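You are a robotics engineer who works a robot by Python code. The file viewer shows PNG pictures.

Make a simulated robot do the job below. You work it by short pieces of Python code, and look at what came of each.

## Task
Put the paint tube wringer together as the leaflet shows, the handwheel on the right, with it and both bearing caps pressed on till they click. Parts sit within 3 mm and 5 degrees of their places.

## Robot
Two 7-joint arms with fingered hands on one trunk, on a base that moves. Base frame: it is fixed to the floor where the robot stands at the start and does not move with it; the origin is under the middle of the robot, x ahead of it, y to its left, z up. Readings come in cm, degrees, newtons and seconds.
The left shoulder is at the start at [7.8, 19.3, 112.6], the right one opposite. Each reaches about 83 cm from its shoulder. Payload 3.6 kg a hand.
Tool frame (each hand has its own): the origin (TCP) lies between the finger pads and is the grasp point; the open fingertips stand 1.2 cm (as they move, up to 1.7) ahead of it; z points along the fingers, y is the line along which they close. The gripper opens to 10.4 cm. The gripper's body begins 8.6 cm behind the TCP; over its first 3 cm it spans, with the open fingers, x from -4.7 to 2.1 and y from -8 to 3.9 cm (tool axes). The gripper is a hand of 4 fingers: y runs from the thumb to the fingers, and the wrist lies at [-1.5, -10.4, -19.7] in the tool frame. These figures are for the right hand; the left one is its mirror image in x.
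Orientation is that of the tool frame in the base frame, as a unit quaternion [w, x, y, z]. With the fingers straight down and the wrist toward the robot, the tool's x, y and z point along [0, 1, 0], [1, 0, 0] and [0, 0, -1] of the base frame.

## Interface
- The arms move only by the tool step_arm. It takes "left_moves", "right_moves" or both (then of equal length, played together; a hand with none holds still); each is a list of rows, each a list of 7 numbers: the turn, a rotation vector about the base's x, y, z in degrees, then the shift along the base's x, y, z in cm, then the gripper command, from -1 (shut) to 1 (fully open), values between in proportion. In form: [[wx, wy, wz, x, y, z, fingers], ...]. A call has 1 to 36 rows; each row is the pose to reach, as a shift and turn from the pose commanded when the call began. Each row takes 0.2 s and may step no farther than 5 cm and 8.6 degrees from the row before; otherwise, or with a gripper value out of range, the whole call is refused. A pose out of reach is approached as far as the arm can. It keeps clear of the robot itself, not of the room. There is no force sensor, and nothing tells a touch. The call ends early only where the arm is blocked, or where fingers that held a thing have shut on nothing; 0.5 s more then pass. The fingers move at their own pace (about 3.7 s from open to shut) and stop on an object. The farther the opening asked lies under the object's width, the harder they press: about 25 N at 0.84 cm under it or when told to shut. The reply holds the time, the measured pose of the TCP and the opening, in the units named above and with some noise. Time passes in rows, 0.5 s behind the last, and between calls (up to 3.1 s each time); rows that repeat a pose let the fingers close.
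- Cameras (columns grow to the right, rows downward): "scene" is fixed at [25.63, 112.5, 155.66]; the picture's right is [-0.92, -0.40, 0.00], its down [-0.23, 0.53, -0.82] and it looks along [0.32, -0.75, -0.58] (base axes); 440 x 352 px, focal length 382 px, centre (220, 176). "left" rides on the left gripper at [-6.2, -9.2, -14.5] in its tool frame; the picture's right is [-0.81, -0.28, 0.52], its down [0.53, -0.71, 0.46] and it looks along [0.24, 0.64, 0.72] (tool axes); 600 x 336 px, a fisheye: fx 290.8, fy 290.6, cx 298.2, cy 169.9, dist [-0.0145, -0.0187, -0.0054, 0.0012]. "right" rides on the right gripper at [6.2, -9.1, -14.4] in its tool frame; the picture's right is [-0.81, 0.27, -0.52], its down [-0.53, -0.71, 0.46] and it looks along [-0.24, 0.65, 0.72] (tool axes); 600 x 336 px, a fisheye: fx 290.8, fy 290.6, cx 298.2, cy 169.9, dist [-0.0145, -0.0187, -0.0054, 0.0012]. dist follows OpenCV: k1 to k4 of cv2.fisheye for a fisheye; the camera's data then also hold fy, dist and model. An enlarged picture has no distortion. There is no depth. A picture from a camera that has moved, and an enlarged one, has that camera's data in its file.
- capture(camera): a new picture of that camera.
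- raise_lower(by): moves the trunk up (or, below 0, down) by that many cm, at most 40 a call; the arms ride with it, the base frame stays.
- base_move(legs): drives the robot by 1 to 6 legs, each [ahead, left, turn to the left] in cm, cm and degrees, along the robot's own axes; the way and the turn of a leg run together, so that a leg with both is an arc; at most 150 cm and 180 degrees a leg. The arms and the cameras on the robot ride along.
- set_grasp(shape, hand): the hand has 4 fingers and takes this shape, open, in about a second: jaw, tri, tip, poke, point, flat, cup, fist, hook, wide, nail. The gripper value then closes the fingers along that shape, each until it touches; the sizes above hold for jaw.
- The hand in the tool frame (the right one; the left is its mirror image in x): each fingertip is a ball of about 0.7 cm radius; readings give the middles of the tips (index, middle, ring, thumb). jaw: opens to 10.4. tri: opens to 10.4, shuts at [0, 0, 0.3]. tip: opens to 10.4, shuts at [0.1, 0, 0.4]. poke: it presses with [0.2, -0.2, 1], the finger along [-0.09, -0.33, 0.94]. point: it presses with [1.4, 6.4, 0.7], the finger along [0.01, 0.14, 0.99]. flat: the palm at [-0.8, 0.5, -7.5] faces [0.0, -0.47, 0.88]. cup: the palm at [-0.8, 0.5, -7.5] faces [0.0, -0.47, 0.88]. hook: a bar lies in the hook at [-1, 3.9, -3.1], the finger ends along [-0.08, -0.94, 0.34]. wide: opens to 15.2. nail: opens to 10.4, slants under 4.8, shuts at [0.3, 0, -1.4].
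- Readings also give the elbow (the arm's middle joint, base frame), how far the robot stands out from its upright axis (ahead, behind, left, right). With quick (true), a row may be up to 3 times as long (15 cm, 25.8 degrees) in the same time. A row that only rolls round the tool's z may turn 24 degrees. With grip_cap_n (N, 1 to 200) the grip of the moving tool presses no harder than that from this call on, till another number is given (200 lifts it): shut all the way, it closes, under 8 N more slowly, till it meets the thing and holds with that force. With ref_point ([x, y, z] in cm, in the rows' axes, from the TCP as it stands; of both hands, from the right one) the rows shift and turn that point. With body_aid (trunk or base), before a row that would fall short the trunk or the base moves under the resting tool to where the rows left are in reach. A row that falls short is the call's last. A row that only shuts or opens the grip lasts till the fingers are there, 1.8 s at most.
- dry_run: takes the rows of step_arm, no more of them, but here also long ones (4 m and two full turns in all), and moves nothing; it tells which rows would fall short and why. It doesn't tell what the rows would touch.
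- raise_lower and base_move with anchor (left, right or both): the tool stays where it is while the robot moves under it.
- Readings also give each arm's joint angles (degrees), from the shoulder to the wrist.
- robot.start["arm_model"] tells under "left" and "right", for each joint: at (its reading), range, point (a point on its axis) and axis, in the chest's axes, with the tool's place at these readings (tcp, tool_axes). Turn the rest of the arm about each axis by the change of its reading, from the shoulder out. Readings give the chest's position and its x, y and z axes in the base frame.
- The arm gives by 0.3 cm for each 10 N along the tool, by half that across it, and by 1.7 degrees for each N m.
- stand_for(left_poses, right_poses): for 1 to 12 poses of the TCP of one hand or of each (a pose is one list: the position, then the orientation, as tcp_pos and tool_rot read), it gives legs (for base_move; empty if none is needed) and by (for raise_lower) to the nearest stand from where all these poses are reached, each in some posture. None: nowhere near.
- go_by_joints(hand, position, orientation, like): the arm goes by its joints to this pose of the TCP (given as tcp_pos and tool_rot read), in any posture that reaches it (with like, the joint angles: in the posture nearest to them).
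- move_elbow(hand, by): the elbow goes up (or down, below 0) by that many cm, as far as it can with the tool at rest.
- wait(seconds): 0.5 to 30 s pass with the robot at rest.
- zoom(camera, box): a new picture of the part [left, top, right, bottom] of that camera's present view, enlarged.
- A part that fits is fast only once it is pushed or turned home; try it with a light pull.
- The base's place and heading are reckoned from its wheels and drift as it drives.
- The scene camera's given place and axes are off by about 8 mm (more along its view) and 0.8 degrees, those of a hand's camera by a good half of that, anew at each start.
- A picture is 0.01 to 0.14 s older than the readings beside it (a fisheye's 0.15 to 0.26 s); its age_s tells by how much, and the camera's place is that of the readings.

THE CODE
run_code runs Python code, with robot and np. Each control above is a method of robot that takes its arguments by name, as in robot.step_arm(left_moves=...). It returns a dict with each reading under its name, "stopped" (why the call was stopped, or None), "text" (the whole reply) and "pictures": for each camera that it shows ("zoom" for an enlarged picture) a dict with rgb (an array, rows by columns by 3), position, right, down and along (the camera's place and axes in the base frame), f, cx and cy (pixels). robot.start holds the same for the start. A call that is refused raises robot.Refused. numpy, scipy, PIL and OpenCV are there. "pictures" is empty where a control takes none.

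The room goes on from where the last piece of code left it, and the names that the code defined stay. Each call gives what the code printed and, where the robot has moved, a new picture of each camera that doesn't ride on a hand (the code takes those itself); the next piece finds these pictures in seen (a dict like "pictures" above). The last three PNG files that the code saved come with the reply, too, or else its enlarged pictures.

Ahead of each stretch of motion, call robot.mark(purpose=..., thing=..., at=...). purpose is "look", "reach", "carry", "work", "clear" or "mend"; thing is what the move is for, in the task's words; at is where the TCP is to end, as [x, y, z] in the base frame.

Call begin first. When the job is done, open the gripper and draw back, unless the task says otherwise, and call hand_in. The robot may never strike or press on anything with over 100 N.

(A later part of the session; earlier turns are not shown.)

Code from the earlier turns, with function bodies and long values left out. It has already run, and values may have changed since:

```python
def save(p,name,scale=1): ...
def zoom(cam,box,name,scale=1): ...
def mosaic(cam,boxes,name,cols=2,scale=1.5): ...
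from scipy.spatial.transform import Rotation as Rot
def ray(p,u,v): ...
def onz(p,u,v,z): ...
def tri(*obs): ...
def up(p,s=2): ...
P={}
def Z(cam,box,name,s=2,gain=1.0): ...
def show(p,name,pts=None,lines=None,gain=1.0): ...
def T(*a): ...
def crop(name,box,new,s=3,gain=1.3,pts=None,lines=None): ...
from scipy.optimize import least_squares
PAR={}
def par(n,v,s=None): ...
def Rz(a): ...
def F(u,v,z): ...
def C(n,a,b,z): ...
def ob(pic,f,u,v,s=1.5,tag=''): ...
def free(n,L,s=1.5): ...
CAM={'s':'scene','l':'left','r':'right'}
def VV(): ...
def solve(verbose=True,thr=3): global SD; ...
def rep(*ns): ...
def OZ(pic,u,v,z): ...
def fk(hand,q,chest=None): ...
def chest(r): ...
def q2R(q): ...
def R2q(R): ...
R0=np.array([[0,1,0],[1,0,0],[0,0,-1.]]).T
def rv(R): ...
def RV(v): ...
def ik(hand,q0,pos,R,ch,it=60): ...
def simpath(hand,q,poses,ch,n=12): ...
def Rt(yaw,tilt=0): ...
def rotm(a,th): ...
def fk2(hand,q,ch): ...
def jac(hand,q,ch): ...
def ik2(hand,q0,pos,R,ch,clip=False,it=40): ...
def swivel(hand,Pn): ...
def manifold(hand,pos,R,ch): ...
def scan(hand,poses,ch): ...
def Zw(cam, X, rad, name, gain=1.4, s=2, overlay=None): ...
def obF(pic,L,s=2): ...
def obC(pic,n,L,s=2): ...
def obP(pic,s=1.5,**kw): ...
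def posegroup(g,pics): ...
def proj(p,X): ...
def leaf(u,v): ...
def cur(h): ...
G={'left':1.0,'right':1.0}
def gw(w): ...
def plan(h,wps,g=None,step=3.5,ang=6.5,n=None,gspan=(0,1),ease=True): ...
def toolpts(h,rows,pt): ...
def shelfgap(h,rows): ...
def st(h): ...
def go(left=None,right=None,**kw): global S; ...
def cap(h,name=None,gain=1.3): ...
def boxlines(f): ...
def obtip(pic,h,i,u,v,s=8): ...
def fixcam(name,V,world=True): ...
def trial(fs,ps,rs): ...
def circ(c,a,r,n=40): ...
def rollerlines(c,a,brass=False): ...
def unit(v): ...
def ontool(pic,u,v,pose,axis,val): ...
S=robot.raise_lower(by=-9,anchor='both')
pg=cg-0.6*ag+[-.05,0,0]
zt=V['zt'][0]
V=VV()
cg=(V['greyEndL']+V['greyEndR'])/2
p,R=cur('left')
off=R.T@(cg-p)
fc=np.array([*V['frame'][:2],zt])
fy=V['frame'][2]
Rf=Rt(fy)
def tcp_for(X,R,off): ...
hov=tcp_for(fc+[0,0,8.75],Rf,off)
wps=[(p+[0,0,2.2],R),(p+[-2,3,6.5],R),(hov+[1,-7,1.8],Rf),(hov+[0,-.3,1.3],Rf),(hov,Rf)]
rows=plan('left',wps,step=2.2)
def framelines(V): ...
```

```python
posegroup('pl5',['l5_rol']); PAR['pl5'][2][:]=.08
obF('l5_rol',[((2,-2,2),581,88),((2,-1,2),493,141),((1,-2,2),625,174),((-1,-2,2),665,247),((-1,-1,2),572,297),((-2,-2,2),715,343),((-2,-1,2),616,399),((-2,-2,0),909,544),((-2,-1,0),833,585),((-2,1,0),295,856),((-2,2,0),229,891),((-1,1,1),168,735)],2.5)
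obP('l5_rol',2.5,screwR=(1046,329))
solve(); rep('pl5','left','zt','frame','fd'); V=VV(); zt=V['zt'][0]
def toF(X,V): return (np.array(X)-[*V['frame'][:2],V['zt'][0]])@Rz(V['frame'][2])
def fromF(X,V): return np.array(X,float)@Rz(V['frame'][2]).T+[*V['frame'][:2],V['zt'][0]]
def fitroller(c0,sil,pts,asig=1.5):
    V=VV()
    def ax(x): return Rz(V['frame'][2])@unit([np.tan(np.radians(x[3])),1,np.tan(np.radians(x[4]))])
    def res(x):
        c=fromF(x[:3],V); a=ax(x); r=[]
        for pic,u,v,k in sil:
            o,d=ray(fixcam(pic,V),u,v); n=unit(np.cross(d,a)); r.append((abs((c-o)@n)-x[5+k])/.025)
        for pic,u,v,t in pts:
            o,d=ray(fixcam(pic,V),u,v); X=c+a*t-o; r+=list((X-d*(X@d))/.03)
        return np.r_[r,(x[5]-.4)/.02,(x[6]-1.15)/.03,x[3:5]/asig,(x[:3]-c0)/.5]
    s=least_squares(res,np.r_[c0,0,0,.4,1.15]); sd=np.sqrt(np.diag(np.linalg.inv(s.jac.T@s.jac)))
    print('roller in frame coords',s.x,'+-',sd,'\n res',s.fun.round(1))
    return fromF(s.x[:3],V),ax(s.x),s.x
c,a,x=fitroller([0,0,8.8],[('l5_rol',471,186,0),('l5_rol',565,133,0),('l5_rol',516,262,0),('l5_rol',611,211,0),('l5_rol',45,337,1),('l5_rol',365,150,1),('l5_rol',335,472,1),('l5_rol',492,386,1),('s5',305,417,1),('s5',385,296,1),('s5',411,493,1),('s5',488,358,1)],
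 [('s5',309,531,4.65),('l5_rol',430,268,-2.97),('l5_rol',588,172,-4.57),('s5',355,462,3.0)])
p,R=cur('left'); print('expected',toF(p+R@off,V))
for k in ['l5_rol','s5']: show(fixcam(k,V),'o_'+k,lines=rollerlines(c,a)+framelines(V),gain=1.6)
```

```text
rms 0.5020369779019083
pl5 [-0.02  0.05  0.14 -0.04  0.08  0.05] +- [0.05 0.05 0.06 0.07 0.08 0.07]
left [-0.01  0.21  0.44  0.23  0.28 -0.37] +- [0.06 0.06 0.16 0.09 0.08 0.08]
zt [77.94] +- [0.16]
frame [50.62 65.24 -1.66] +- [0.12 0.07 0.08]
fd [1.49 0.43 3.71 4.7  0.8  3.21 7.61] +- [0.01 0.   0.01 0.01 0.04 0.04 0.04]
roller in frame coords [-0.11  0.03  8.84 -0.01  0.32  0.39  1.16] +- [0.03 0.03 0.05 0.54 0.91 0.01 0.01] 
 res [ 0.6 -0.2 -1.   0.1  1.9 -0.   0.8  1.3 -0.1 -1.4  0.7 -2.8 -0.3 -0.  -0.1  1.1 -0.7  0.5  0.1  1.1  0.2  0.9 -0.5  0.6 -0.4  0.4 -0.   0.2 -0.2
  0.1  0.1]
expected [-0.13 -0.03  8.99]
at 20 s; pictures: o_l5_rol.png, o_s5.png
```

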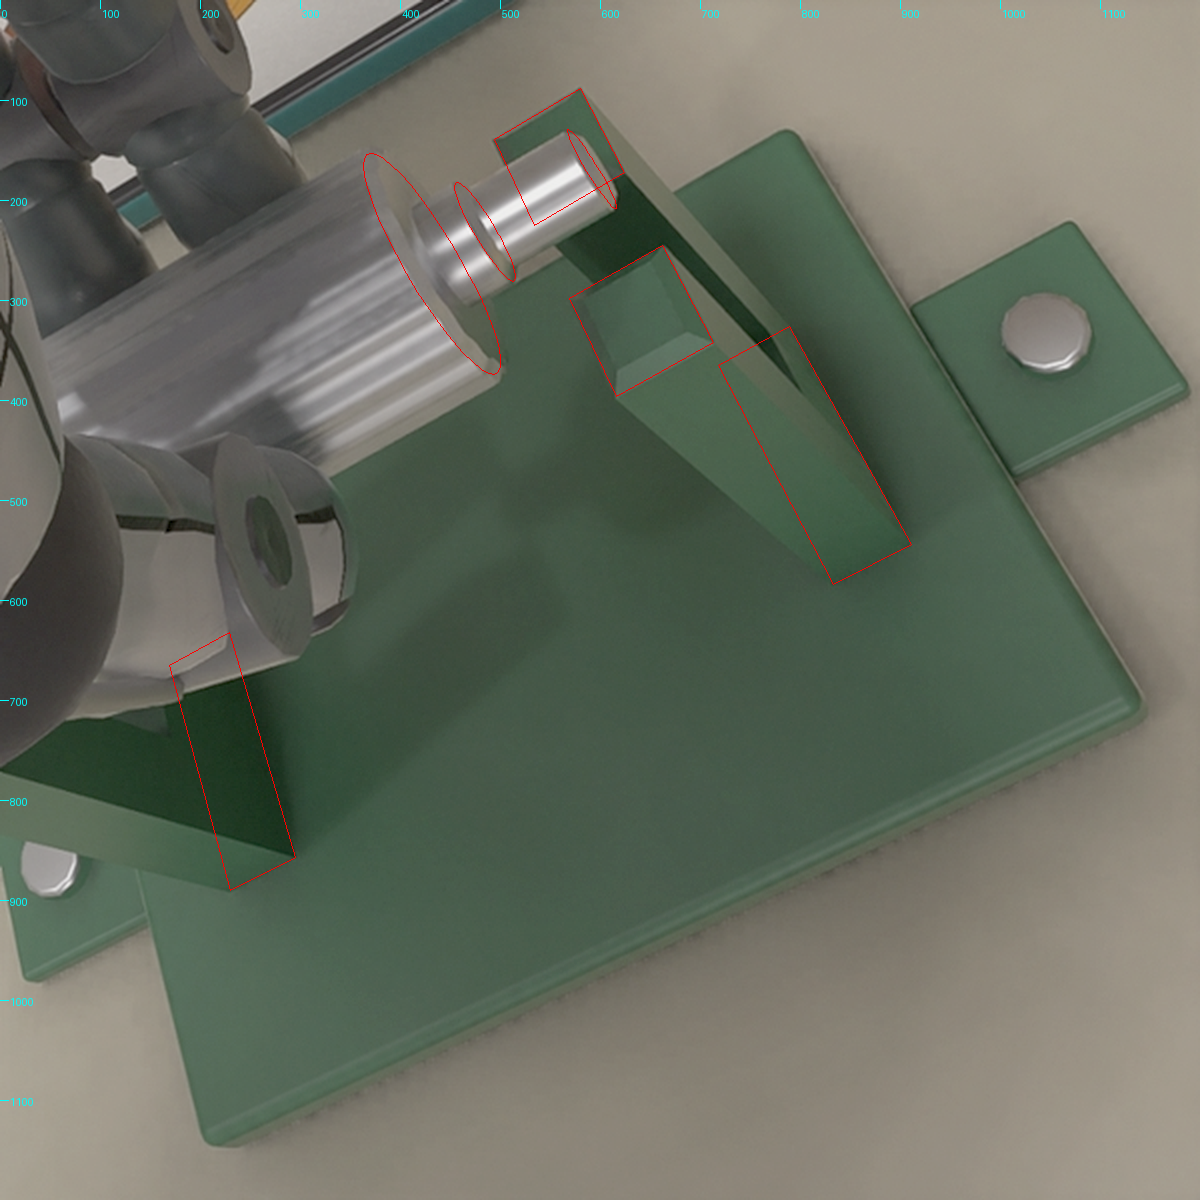

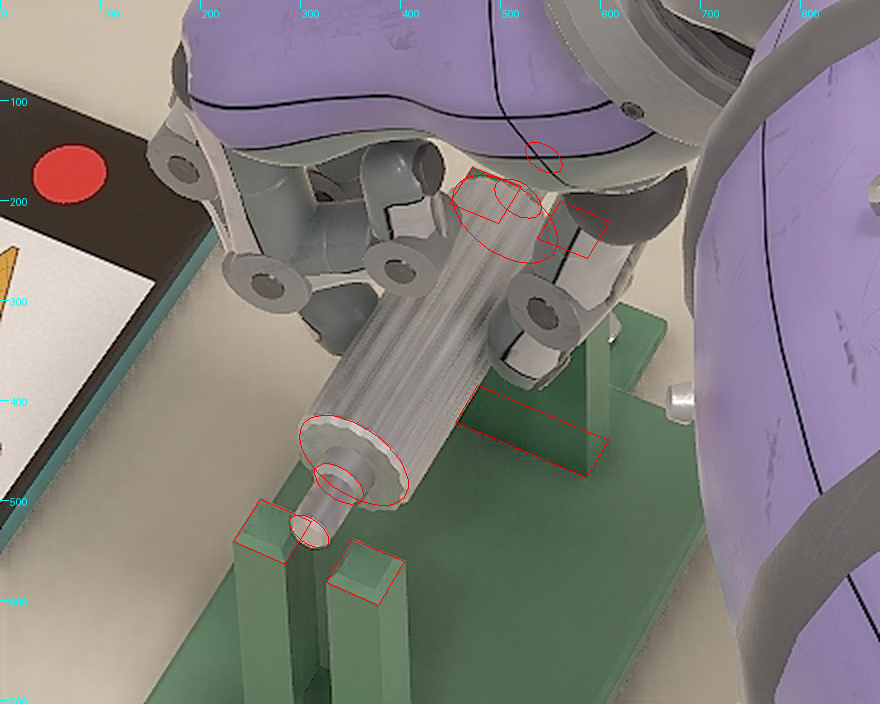

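```python
rows=[[0,0,0,.11,-.03,-dz,-1] for dz in (.3,.7,1.1,1.6,2.3,3.1,3.9,4.5,4.95,5.2)]
go(left=rows)
Z('left',[270,170,420,320],'l6_rol',gain=1.6); Zw('scene',fc+[0,0,6],7,'s6',gain=1.6)
for k in ['l6_rol','s6']: show(fixcam(k,V),k,lines=rollerlines(fromF([0,0,3.61],V),Rz(V['frame'][2])@[0,1,0])+framelines(V),gain=1.6)
```

```text
{"left joints allow a turn about the tool's z of": [230.0, -100.0]}
left tcp [50.78 64.43 82.08] rot vs down [ 0.08 -0.08 -1.46] w 1.9 q [-48.5, 103.0, 78.7, 137.3, 52.7, -67.8, 67.0] elbow [23.48, 89.67, 104.56] 
   tips [[-0.84, 1.54, 0.39], [0.94, 1.68, 0.31], [2.47, -0.39, -6.52], [0.15, -1.64, 0.29]] chest [12.0, 40.49, 105.14] t 22.8
at 23 s; pictures: scene, l6_rol.png, s6.png
```

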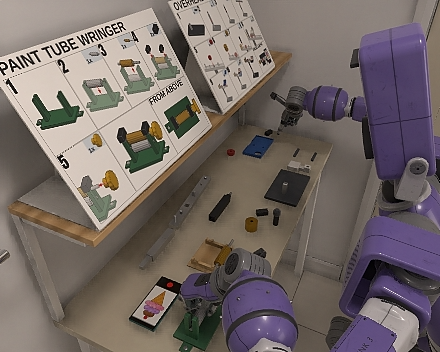

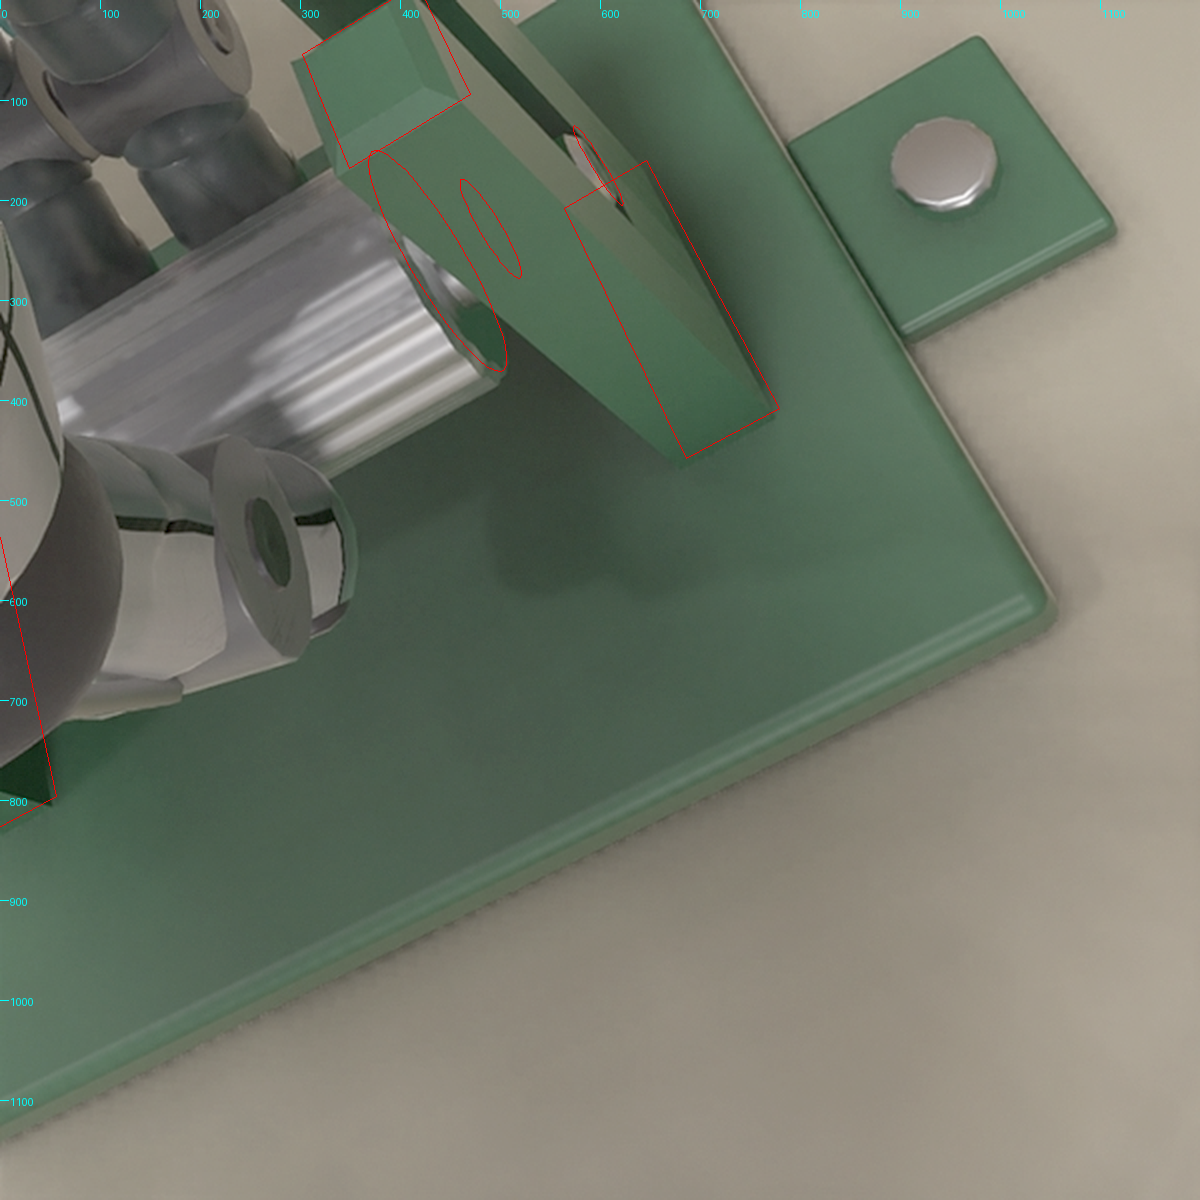

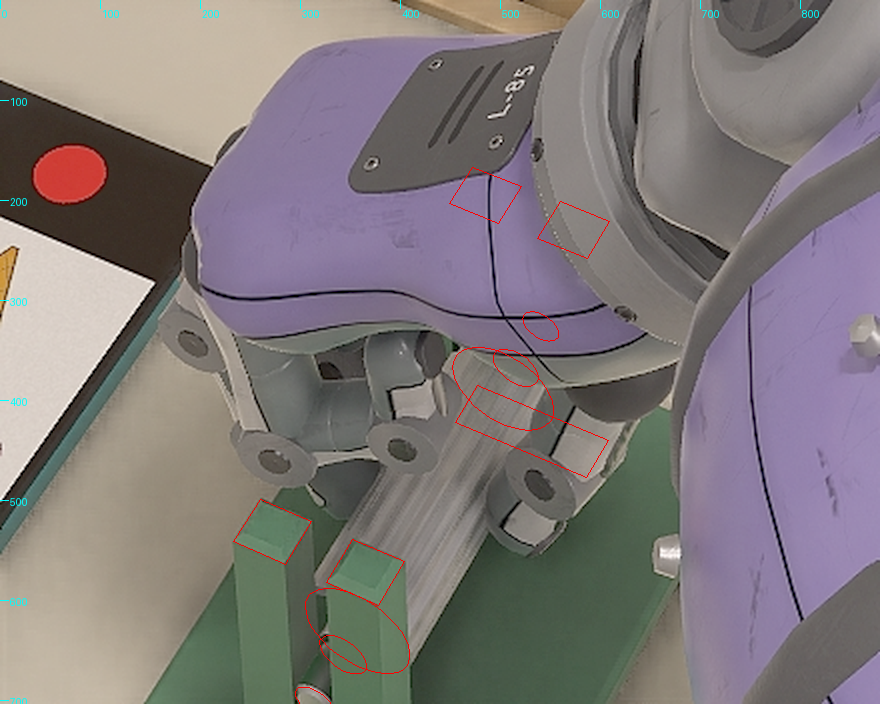

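```python
MOUNT={'left':np.array([-6.2,-9.2,-14.5]),'right':np.array([6.2,-9.1,-14.4])}
def camR(p): return np.stack([p['right'],p['down'],p['along']],1)
MR={'left':R0.T@camR(P['l_rol']),'right':R0.T@camR(P['r_rol'])}
def pose_from(p,h):
    R=Rot.from_matrix(camR(p)@MR[h].T).as_matrix(); return p['position']-R@MOUNT[h],R
for k in ['l_rol','l1_rol','l2_rol','l3_rol','l4_rol','l5_rol','l6_rol','r_rol','r1_rol','r2_capB','r3_capB']:
    p,R=pose_from(P[k],CAM[k[0]]); print(k,p,rv(R@R0.T))
```

```text
l_rol [ 33.02  48.08 108.04] [0. 0. 0.]
l1_rol [ 37.39  88.52 107.85] [-0.    0.04  0.03]
l2_rol [59.51 46.12 85.53] [ 0.14  0.02 -1.26]
l3_rol [59.55 46.11 85.59] [ 0.06 -0.07 -1.27]
l4_rol [59.52 45.13 80.59] [-0.11  0.35 -1.42]
l5_rol [50.53 64.4  87.21] [ 0.11 -0.07 -1.41]
l6_rol [50.62 64.49 82.08] [ 0.14 -0.06 -1.35]
r_rol [ 35.48   3.2  111.97] [ 0. -0. -0.]
r1_rol [ 39.91  43.71 111.88] [-0.06  0.06 -0.02]
r2_capB [ 57.87 -24.83  84.15] [ 13.26 -15.16 -96.18]
r3_capB [ 57.84 -24.75  84.23] [ 13.76 -15.34 -96.2 ]
at 23 s; pictures: none, as the robot has not moved
```

```python
_cc={}
def cur(h):
    key=(h,S['clock'])
    if key not in _cc:
        p1,R1=pose_from(robot.capture(camera=h)['pictures'][h],h); p2,R2=np.array(S[h+'_tcp_pos'],float),q2R(S[h+'_tool_rot'])
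        _cc[key]=(.6*p1+.4*p2,RV(rv(R2@R1.T)/2)@R1)
    return _cc[key][0].copy(),_cc[key][1].copy()
V=VV(); zt=V['zt'][0]; rep('capC')
ab=unit(V['brassEndL']-V['brassEndR']); cb=V['brassEndL']-4.65*ab; print(cb,ab)
pb=cb-0.75*ab; pb[2]=cb[2]+.33
p,R=cur('left')
wl=[(p+[0,0,4.5],R),(p+[.2,-1.0,6.3],R),(p+[1.3,-9,6.8],R),(pb+[0,1.5,6],R),(pb+[0,0,3.8],Rt(-1.6))]
rowsL=plan('left',wl,step=2.5); 
for r in rowsL: r[6]=gw(4.2)
PIN=np.array([0,-.05,.33])
RB=Rt(V['capC'][2]-180,-25); pB=tcp_for([*V['capC'][:2],zt+1.0],RB,PIN)
rowsR=plan('right',[(pB+[0,0,2.6],RB)],n=len(rowsL),g=gw(4.9))
rowsL=[[0]*6+[gw(4.2)]]+rowsL; rowsR=[[0]*6+[G['right']]]+rowsR
print(toolpts('left',rowsL,[0,0,0]),pB,shelfgap('right',rowsR))
print(robot.dry_run(left_moves=rowsL+[rowsL[-1][:5]+[rowsL[-1][5]-3.8,0]],right_moves=rowsR+[rowsR[-1][:5]+[rowsR[-1][5]-2.6,0]])['text'])
```

```text
capC [ 64.6  -28.35  71.18] +- [0.09 0.11 0.31]
[53.58 46.13 80.11] [0.03 1.   0.01]
[[50.68 64.46 82.08]
 [50.68 64.46 82.92]
 [50.68 64.46 84.6 ]
 [50.7  64.4  86.99]
 [50.99 62.82 88.5 ]
 [51.31 60.46 88.74]
 [51.61 58.08 88.84]
 [51.94 55.71 88.88]
 [52.38 53.36 88.72]
 [52.9  51.07 88.23]
 [53.35 48.84 87.47]
 [53.56 46.74 86.34]
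 [53.56 45.76 84.99]
 [53.56 45.38 84.24]] [ 64.46 -28.35  79.24] 10.287054380719015
every row is in reach
left fingertips at the last pose, as now bent (base frame): [[55.0, 44.5, 80.0], [55.2, 46.3, 80.1], [53.2, 47.8, 86.9], [51.9, 45.5, 80.1]]
right fingertips at the last pose, as now bent (base frame): [[63.5, -31.8, 78.9], [61.9, -27.1, 83.1], [60.3, -26.2, 83.2], [65.7, -24.9, 79.0]]
at 23 s; pictures: scene
```

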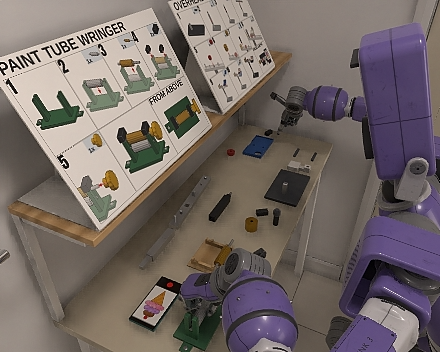

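```python
for r in rowsR: r[6]=gw(4.9)
robot.mark(purpose='reach',thing='brass roller (left hand, after letting go of the grey roller) and far bearing cap (right hand)',at=pb.tolist())
go(left=rowsL,right=rowsR)
print(cur('left')[0],cur('right')[0])
Z('left',[270,170,450,336],'l7_rol',gain=1.6); Z('right',[215,165,335,285],'r7_cap',gain=2.0); Zw('scene',fc+[0,0,4],7,'s7',gain=1.6)
show(fixcam('l7_rol',V),'l7_rol',lines=rollerlines(cb,ab,True),pts=[V['tray%d'%i] for i in (1,2,3,4)],gain=1.6)
show(fixcam('r7_cap',V),'r7_cap',lines=boxlines(lambda a,b,z:C('capC',a,b,z)(V)),gain=2)
show(fixcam('s7',V),'s7',lines=rollerlines(fromF([0,0,3.61],V),Rz(V['frame'][2])@[0,1,0]),gain=1.6)
```

```text
{"left joints allow a turn about the tool's z of": [120.0, 0.0], "right joints allow a turn about the tool's z of": [10.0, -70.0]}
left tcp [53.51 45.2  84.15] rot vs down [-0.22 -0.03 -1.86] w 4.23 q [-46.5, 144.1, 81.3, 127.0, 55.2, -83.3, 93.2] elbow [40.43, 75.77, 107.46] 
   tips [[-0.88, 2.82, 0.39], [0.91, 2.78, 0.33], [2.5, -0.74, -5.64], [0.02, -2.89, 0.4]] chest [12.04, 40.46, 105.27] t 27.0
right tcp [ 64.56 -28.27  81.84] rot vs down [  16.69  -23.26 -106.5 ] w 4.85 q [122.1, 58.6, -96.0, 40.8, -126.0, 65.2, -69.0] elbow [32.56, -3.83, 102.69] 
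   tips [[-0.03, 3.2, 0.47], [-0.9, -0.38, -4.65], [-2.58, -0.74, -5.49], [0.06, -3.14, 0.24]] chest [12.04, 40.46, 105.27] t 27.0
[53.51 45.2  84.15] [ 64.56 -28.27  81.84]
at 27 s; pictures: scene, l7_rol.png, r7_cap.png, s7.png
```

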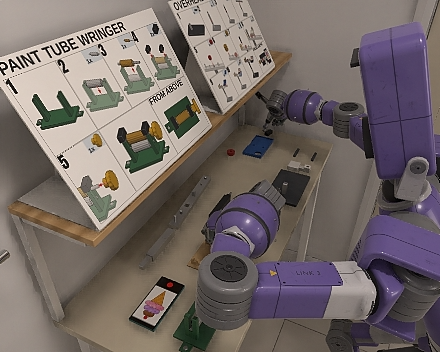

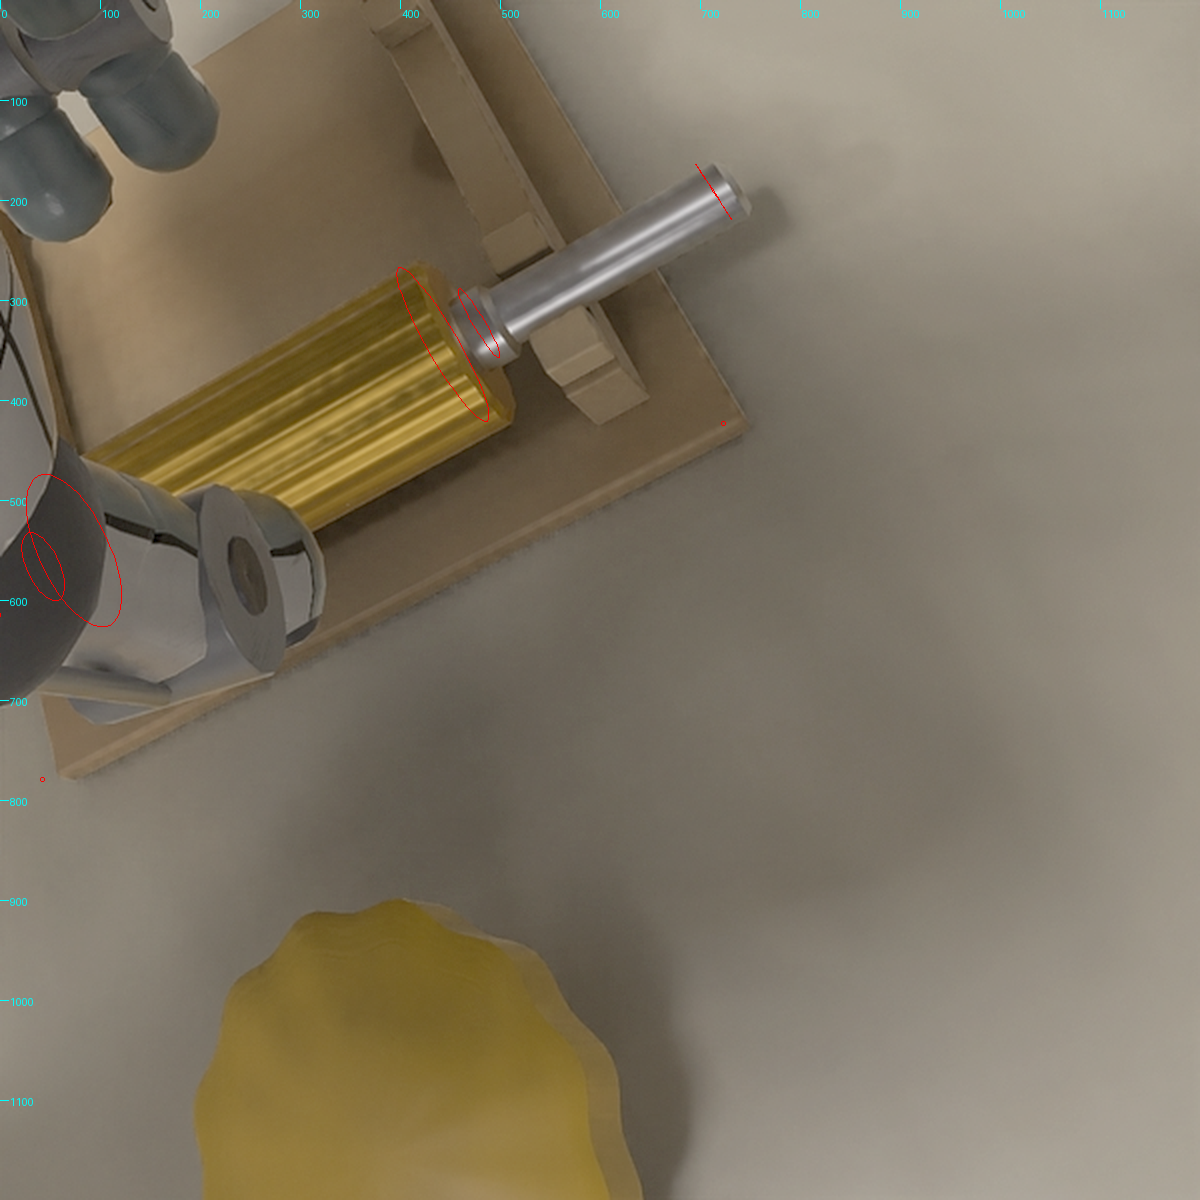

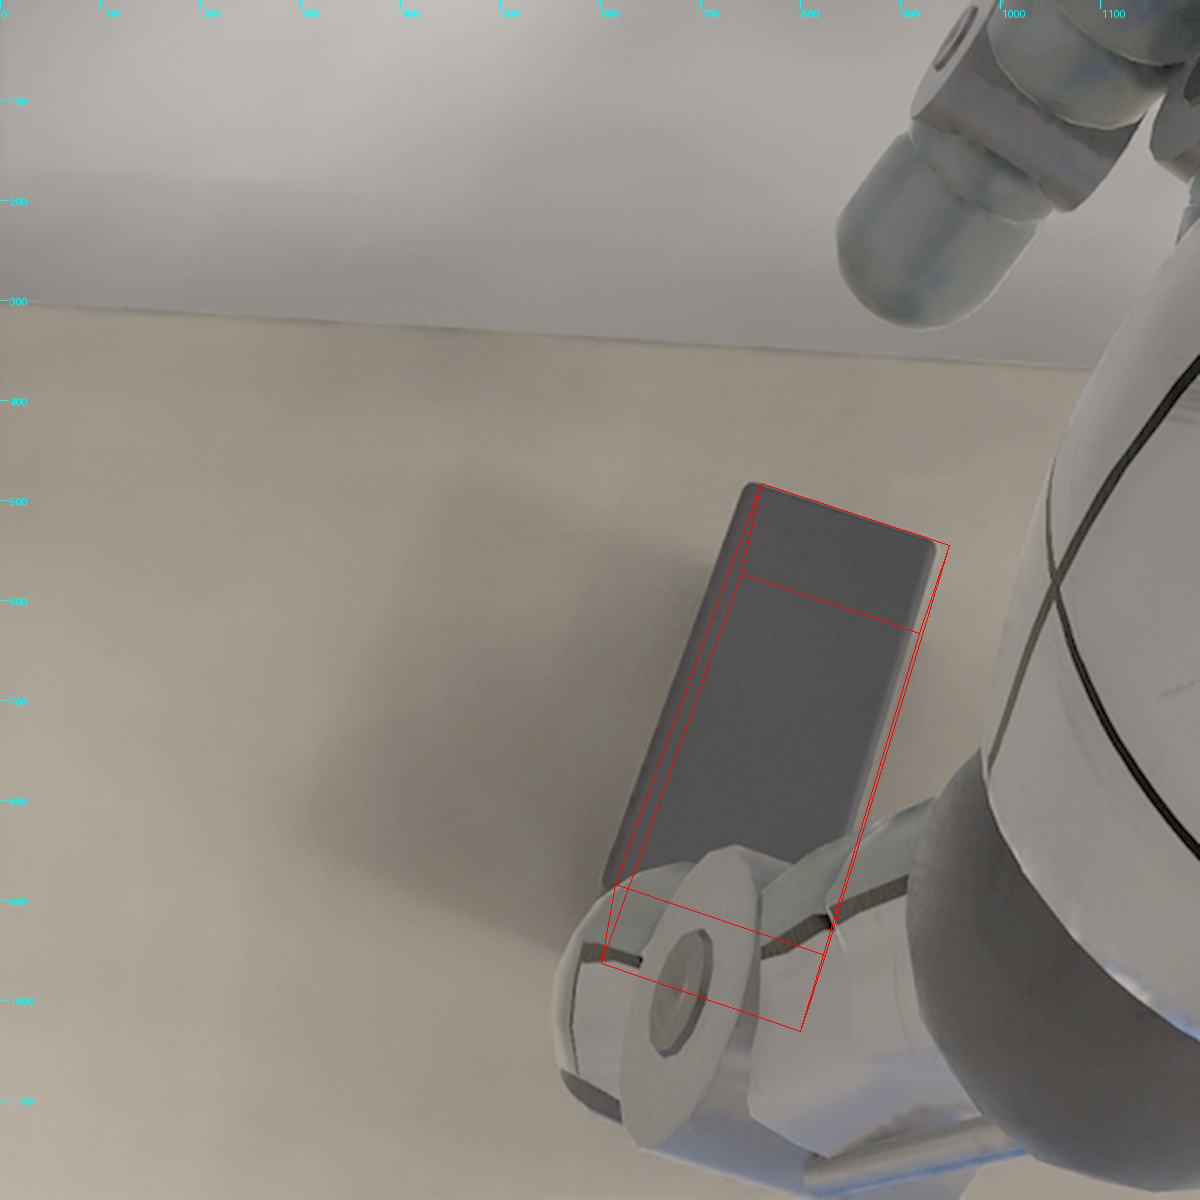

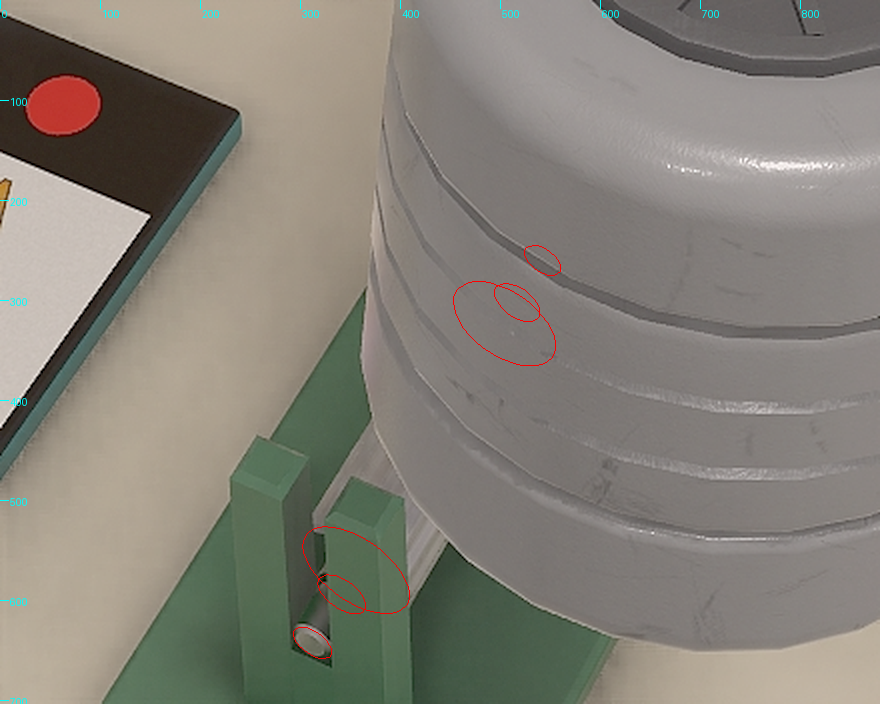

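```python
rowsL=plan('left',[(pb+[0,-.05,0.03],Rt(-1.6))],n=6); rowsR=plan('right',[(pB,RB)],n=6)
rowsL+= [rowsL[-1][:6]+[-1]]*2; rowsR+=[rowsR[-1][:6]+[-1]]*2
go(left=rowsL,right=rowsR)
Z('left',[270,150,450,330],'l8_rol',gain=1.6); Z('right',[235,175,335,275],'r8_cap',gain=2.0); Z('scene',[240,100,314,160],'s8',gain=1.8)
show(fixcam('l8_rol',V),'l8_rol',lines=rollerlines(cb,ab,True),pts=[V['tray%d'%i] for i in (1,2,3,4)],gain=1.6)
for k in ('r8_cap','s8'): show(fixcam(k,V),k,lines=boxlines(lambda a,b,z:C('capC',a,b,z)(V)),gain=2)
```

```text
{"left joints allow a turn about the tool's z of": [120.0, 0.0], "right joints allow a turn about the tool's z of": [10.0, -70.0]}
left tcp [53.49 45.48 80.5 ] rot vs down [ 0.24  0.16 -1.85] w 1.82 q [-49.8, 144.7, 77.3, 126.3, 49.6, -81.3, 95.2] elbow [40.79, 75.73, 105.72] 
   tips [[-0.79, 1.57, 0.46], [0.85, 1.65, 0.44], [2.43, -0.72, -6.19], [-0.06, -1.67, 0.39]] chest [12.02, 40.46, 105.27] t 30.5
right tcp [ 64.43 -28.5   79.29] rot vs down [  17.08  -24.2  -106.85] w 3.14 q [118.7, 58.0, -96.2, 39.9, -126.2, 62.2, -66.0] elbow [32.49, -3.72, 100.84] 
   tips [[-0.05, 2.36, 0.39], [-0.94, -0.31, -5.35], [-2.44, -0.65, -6.19], [-0.08, -2.34, 0.36]] chest [12.02, 40.46, 105.27] t 30.5
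at 30 s; pictures: scene, l8_rol.png, r8_cap.png, s8.png
```

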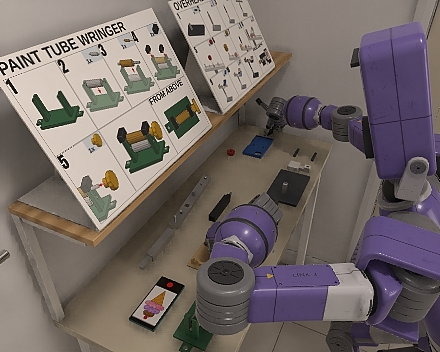

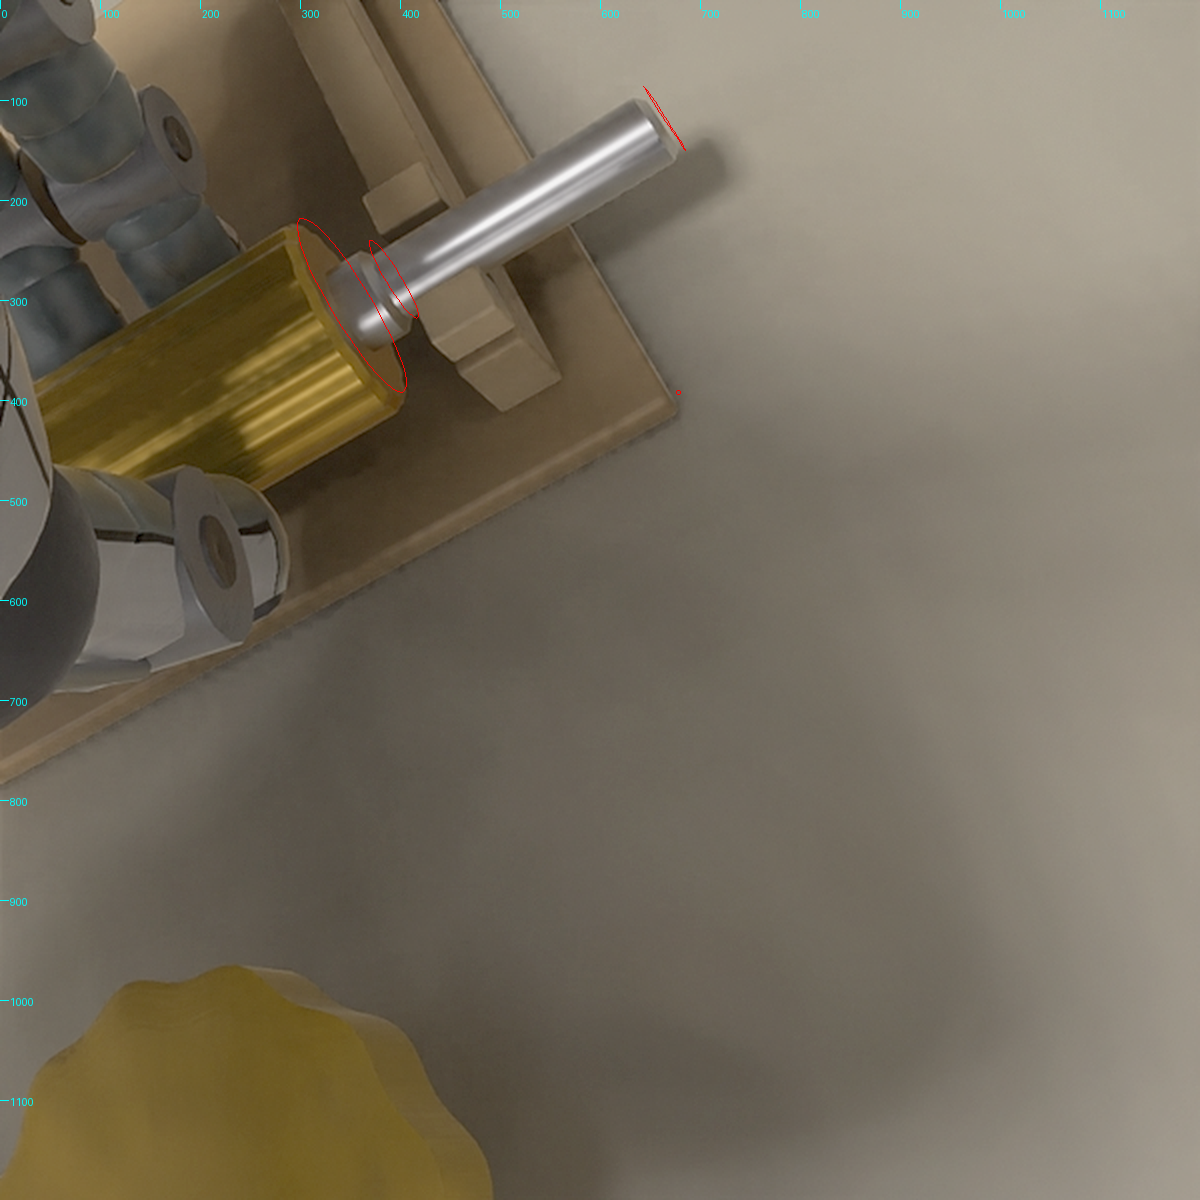

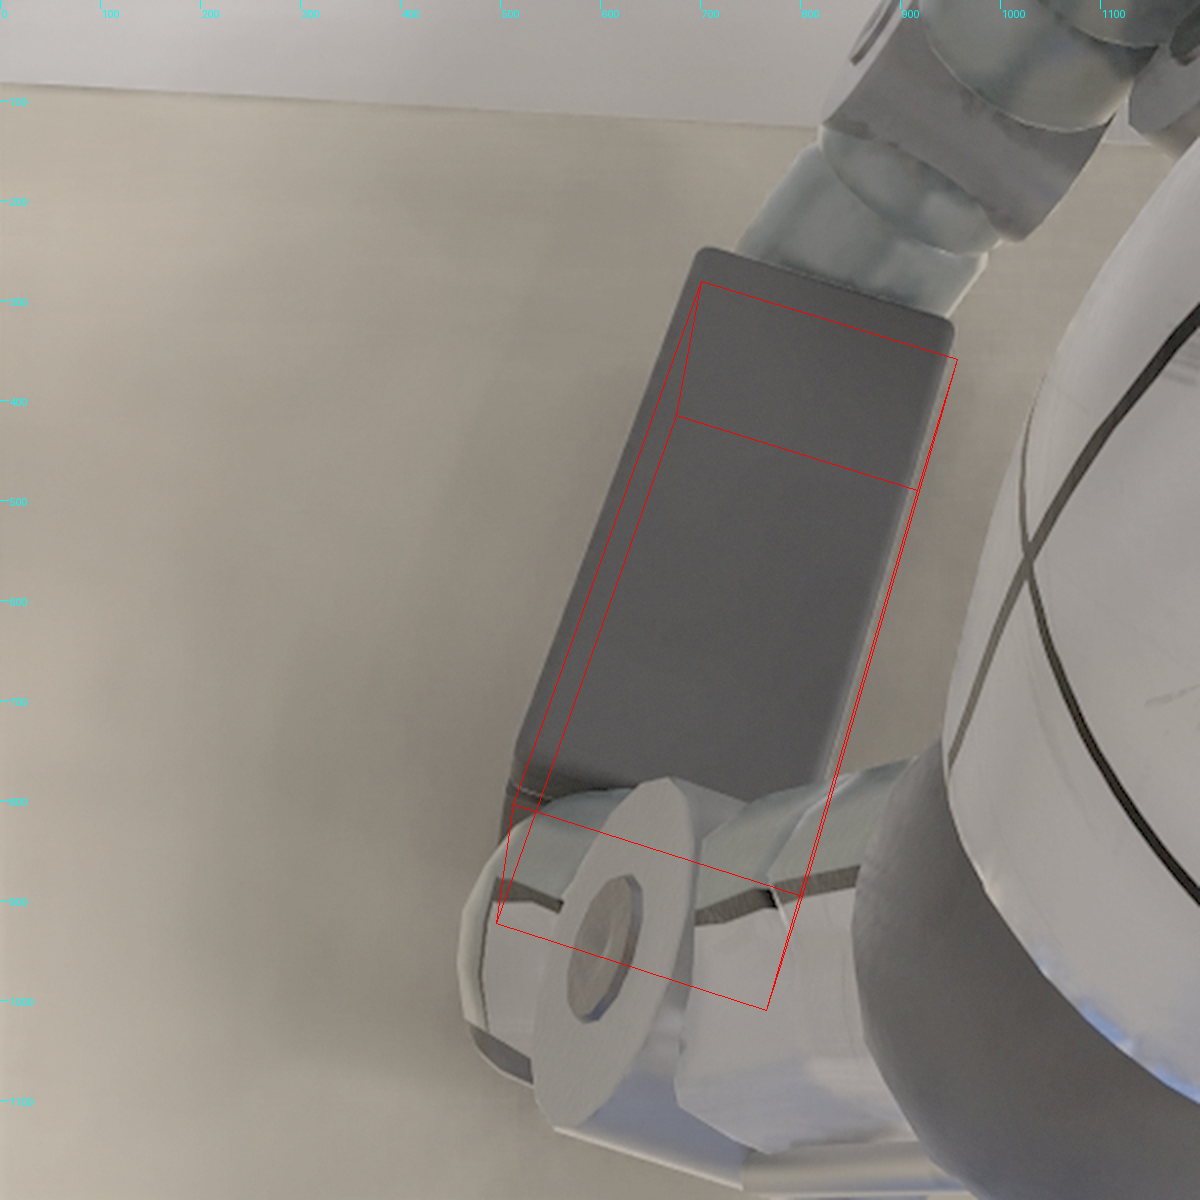

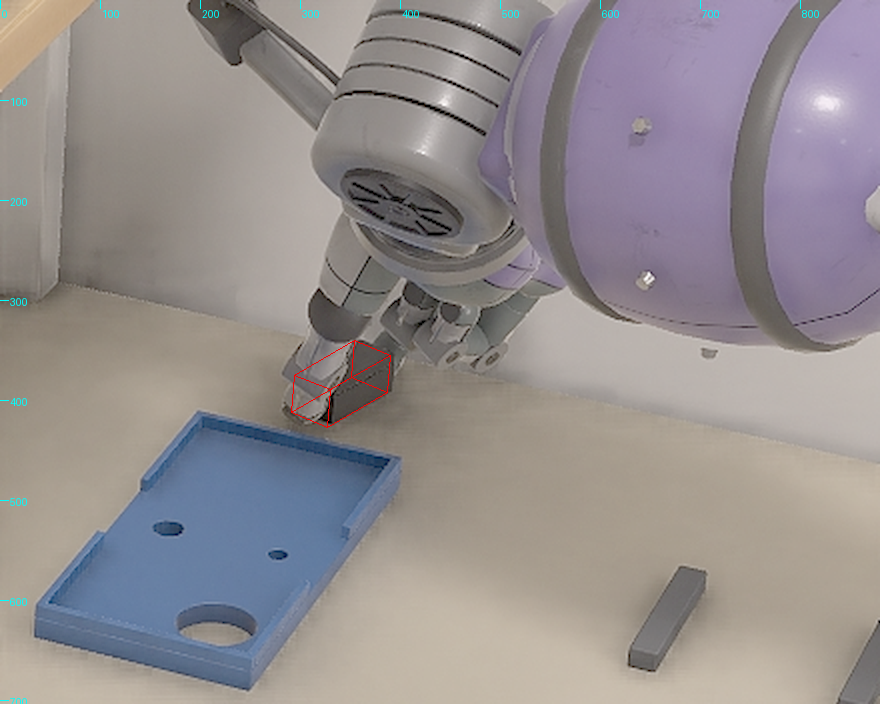

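```python
p,R=cur('left'); offb=R.T@(cb-p)+[.1,0,0]; print(offb)
fy=V['frame'][2]; Rf=Rt(fy-.1)
hov=tcp_for(fromF([0,0,8.8],V),Rf,offb)
wps=[(p+[0,0,2.2],R),(p+[-.5,3,6.5],R),(hov+[.7,-8,1.8],Rf),(hov+[0,-.3,1.2],Rf),(hov,Rf)]
pr_,Rr=cur('right'); RgB=Rr.copy()
wr=[(pr_+[-.2,.2,1.6],Rr),(pr_+[-2.5,3,5],Rr),([57,-12,88.5],Rt(-85,-25)),([57,8,89.5],Rt(-48,-25)),([56,24,89.5],Rt(-25,-25))]
rowsR=plan('right',wr,step=3.5); rowsL=plan('left',wps,n=len(rowsR))
print(len(rowsR),shelfgap('right',rowsR)); print(toolpts('right',rowsR,[0,0,0])[:6]); print(toolpts('left',rowsL,[0,0,0])[-6:])
simpath('right',S['right_joint angles'],[('w',a,b) for a,b in wr]+[('upL',[50.7,69.4,88],Rt(-1.7,-25)),('upL',[50.7,69.4,85.5],Rt(-1.7,-25)),('a',[53,45,90],Rt(10,-15)),('capA',[50.2,22.7,84],Rt(34.7,0)),('capA',[50.2,22.7,79.2],Rt(34.7,0)),('a',[54,35,89],Rt(20,0)),('upR',[50.5,61,87],Rt(-1.7,0))],chest(S))
ext=plan('right',wr+[([50.7,69.4,88],Rt(-1.7,-25))],step=4.5,ang=8)
print(robot.dry_run(left_moves=rowsL,right_moves=rowsR)['text'])
```

```text
[0.75 0.07 0.39]
19 9.23941033121839
[[ 64.31 -28.38  80.48]
 [ 63.47 -27.49  82.5 ]
 [ 61.77 -25.24  84.45]
 [ 60.25 -22.5   85.85]
 [ 58.85 -19.56  86.94]
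 [ 57.75 -16.58  87.75]]
[[50.88 59.54 88.87]
 [50.75 61.01 88.8 ]
 [50.62 62.47 88.68]
 [50.53 63.92 88.43]
 [50.52 64.42 87.64]
 [50.52 64.49 87.13]]
w        err 0.00 q [ 121.   60.  -96.   43. -127.   65.  -66.] elbow [ 32.  -4. 102.] min y,z -4.0 102.0 wrist [ 58. -15.  98.] d 58.0
w        err 0.02 q [ 126.   69.  -96.   63. -131.   75.  -60.] elbow [ 28.  -7. 104.] min y,z -7.0 102.0 wrist [ 56. -12. 101.] d 54.2
w        err 0.02 q [ 132.   87.  -94.  107. -131.   82.  -64.] elbow [ 18. -10. 104.] min y,z -10.0 104.0 wrist [ 46.  -2. 106.] d 40.4
w        err 0.00 q [ 133.   82.  -92.  128. -126.   75.  -73.] elbow [ 21.  -9. 105.] min y,z -10.0 104.0 wrist [ 43.   9. 107.] d 31.6
w        err 0.00 q [ 133.   66.  -92.  134. -125.   73.  -73.] elbow [ 29.  -6. 106.] min y,z -9.0 105.0 wrist [ 42.  20. 107.] d 28.9
upL      err 0.01 q [ 130.  -13.  -91.   89. -129.   78.  -62.] elbow [ 43.  31. 106.] min y,z -4.0 106.0 wrist [ 40.  60. 105.] d 46.9
upL      err 0.00 q [ 128.  -13.  -94.   89. -131.   76.  -60.] elbow [ 43.  31. 105.] min y,z 31.0 105.0 wrist [ 40.  60. 103.] d 46.9
a        err 0.00 q [ 136.   31.  -92.  122. -117.   71.  -87.] elbow [ 42.   8. 109.] min y,z 8.0 105.0 wrist [ 44.  37. 109.] d 34.3
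capA     err 0.01 q [ 135.   73. -101.  133. -108.   54. -148.] elbow [ 25.  -8. 105.] min y,z -8.0 105.0 wrist [ 42.  16. 104.] d 29.4
capA     err 0.01 q [ 129.   72. -105.  132. -118.   48. -145.] elbow [ 26.  -8. 104.] min y,z -8.0 104.0 wrist [42. 16. 99.] d 29.8
a        err 0.00 q [ 139.   43.  -95.  126. -114.   72. -112.] elbow [ 38.   2. 109.] min y,z -7.0 104.0 wrist [ 45.  30. 109.] d 32.6
upR      err 0.00 q [ 137.  -13.  -95.   89. -115.   92.  -75.] elbow [ 43.  31. 110.] min y,z 4.0 110.0 wrist [ 40.  60. 107.] d 46.8
every row is in reach
left fingertips at the last pose, as now bent (base frame): [[52.1, 63.6, 86.7], [52.2, 65.3, 86.7], [49.9, 67.0, 93.3], [48.8, 64.5, 86.8]]
right fingertips at the last pose, as now bent (base frame): [[58.0, 23.1, 89.0], [54.2, 21.4, 94.0], [53.2, 19.9, 94.0], [53.9, 25.1, 89.2]]
at 30 s; pictures: scene
```

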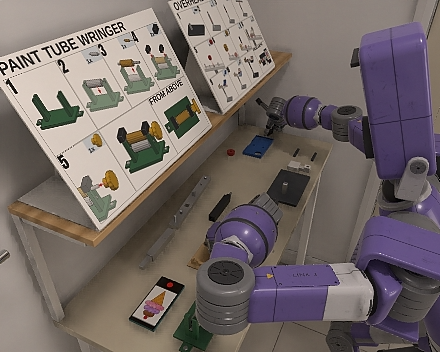

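```python
wr=[(pr_+[-.2,.2,1.5],Rr),(pr_+[-2,3.5,3.8],Rr),([60.5,-12,84.5],Rt(-85,-25)),([60,8,86],Rt(-48,-25)),([58,26,88],Rt(-25,-25))]
rowsR=plan('right',wr,step=3.5); rowsL=plan('left',wps,n=len(rowsR))
print(shelfgap('right',rowsR),toolpts('right',rowsR,[6.2,-10,-16])[:9].round(0).tolist())
simpath('right',S['right_joint angles'],[('w',a,b) for a,b in wr],chest(S))
r=robot.dry_run(left_moves=rowsL,right_moves=rowsR); assert 'every row is in reach' in r['text'],r['text']
robot.mark(purpose='carry',thing='brass roller (left hand) and bearing cap (right hand)',at=(hov+[0,0,-2.9]).tolist())
go(left=rowsL,right=rowsR)
def settle():
    global S
    S=robot.wait(seconds=0.5)
settle(); st('left'); st('right')
Z('left',[270,160,430,320],'l9_rol',gain=1.6); Zw('scene',fc+[0,0,7],7,'s9',gain=1.6); Z('right',[235,175,335,275],'r9_cap',gain=2.0);
```

```text
10.114472227705239 [[66.0, -18.0, 98.0], [66.0, -17.0, 99.0], [64.0, -14.0, 100.0], [63.0, -11.0, 101.0], [61.0, -8.0, 101.0], [60.0, -6.0, 101.0], [59.0, -3.0, 102.0], [58.0, 0.0, 102.0], [57.0, 3.0, 102.0]]
w        err 0.00 q [ 121.   60.  -96.   43. -127.   65.  -66.] elbow [ 32.  -4. 102.] min y,z -4.0 102.0 wrist [ 58. -15.  98.] d 58.0
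w        err 0.02 q [ 125.   67.  -97.   63. -131.   74.  -58.] elbow [ 28.  -6. 104.] min y,z -6.0 102.0 wrist [ 57. -12. 100.] d 54.3
w        err 0.02 q [ 128.   80.  -96.   99. -134.   76.  -60.] elbow [ 22.  -9. 104.] min y,z -9.0 104.0 wrist [ 50.  -2. 102.] d 43.4
w        err 0.00 q [ 129.   78.  -95.  122. -131.   70.  -71.] elbow [ 23.  -9. 104.] min y,z -9.0 104.0 wrist [ 46.   9. 103.] d 34.3
w        err 0.00 q [ 131.   60.  -93.  130. -128.   73.  -70.] elbow [ 32.  -4. 106.] min y,z -9.0 104.0 wrist [ 44.  22. 105.] d 30.8
{"left joints allow a turn about the tool's z of": [220.0, -110.0], "right joints allow a turn about the tool's z of": [290.0, -50.0]}
left tcp [50.52 64.54 87.07] rot vs down [ 0.11  0.16 -1.4 ] w 1.77 q [-39.6, 102.7, 80.6, 137.2, 63.3, -72.4, 63.1] elbow [23.31, 89.96, 106.38] 
   tips [[-0.79, 1.57, 0.46], [0.85, 1.65, 0.44], [2.5, -0.51, -6.48], [-0.06, -1.67, 0.39]] chest [12.04, 40.46, 105.28] t 35.0
right tcp [57.94 26.01 88.05] rot vs down [ 24.31  -5.35 -24.69] w 3.37 q [132.0, 60.0, -94.6, 129.9, -128.2, 72.6, -69.7] elbow [31.93, -4.14, 105.74] 
   tips [[0.0, 2.26, 0.28], [-0.84, -0.18, -5.83], [-2.53, -0.43, -6.5], [-0.08, -2.34, 0.36]] chest [12.04, 40.46, 105.28] t 35.0
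left tcp [50.52 64.54 87.1 ] rot vs down [ 0.11  0.15 -1.4 ] w 1.77 q [-39.6, 102.7, 80.6, 137.2, 63.3, -72.5, 63.1] elbow [23.31, 89.96, 106.38] 
   tips [[-0.79, 1.57, 0.46], [0.85, 1.65, 0.44], [2.5, -0.51, -6.48], [-0.06, -1.67, 0.39]] chest [12.04, 40.46, 105.28] t 35.5
right tcp [57.96 26.   88.09] rot vs down [ 24.34  -5.27 -24.63] w 3.37 q [132.0, 60.1, -94.6, 129.9, -128.1, 72.5, -69.8] elbow [31.93, -4.14, 105.74] 
   tips [[0.0, 2.26, 0.28], [-0.84, -0.18, -5.83], [-2.53, -0.43, -6.5], [-0.08, -2.34, 0.36]] chest [12.04, 40.46, 105.28] t 35.5
at 35 s; pictures: scene, l9_rol.png, s9.png, r9_cap.png
```

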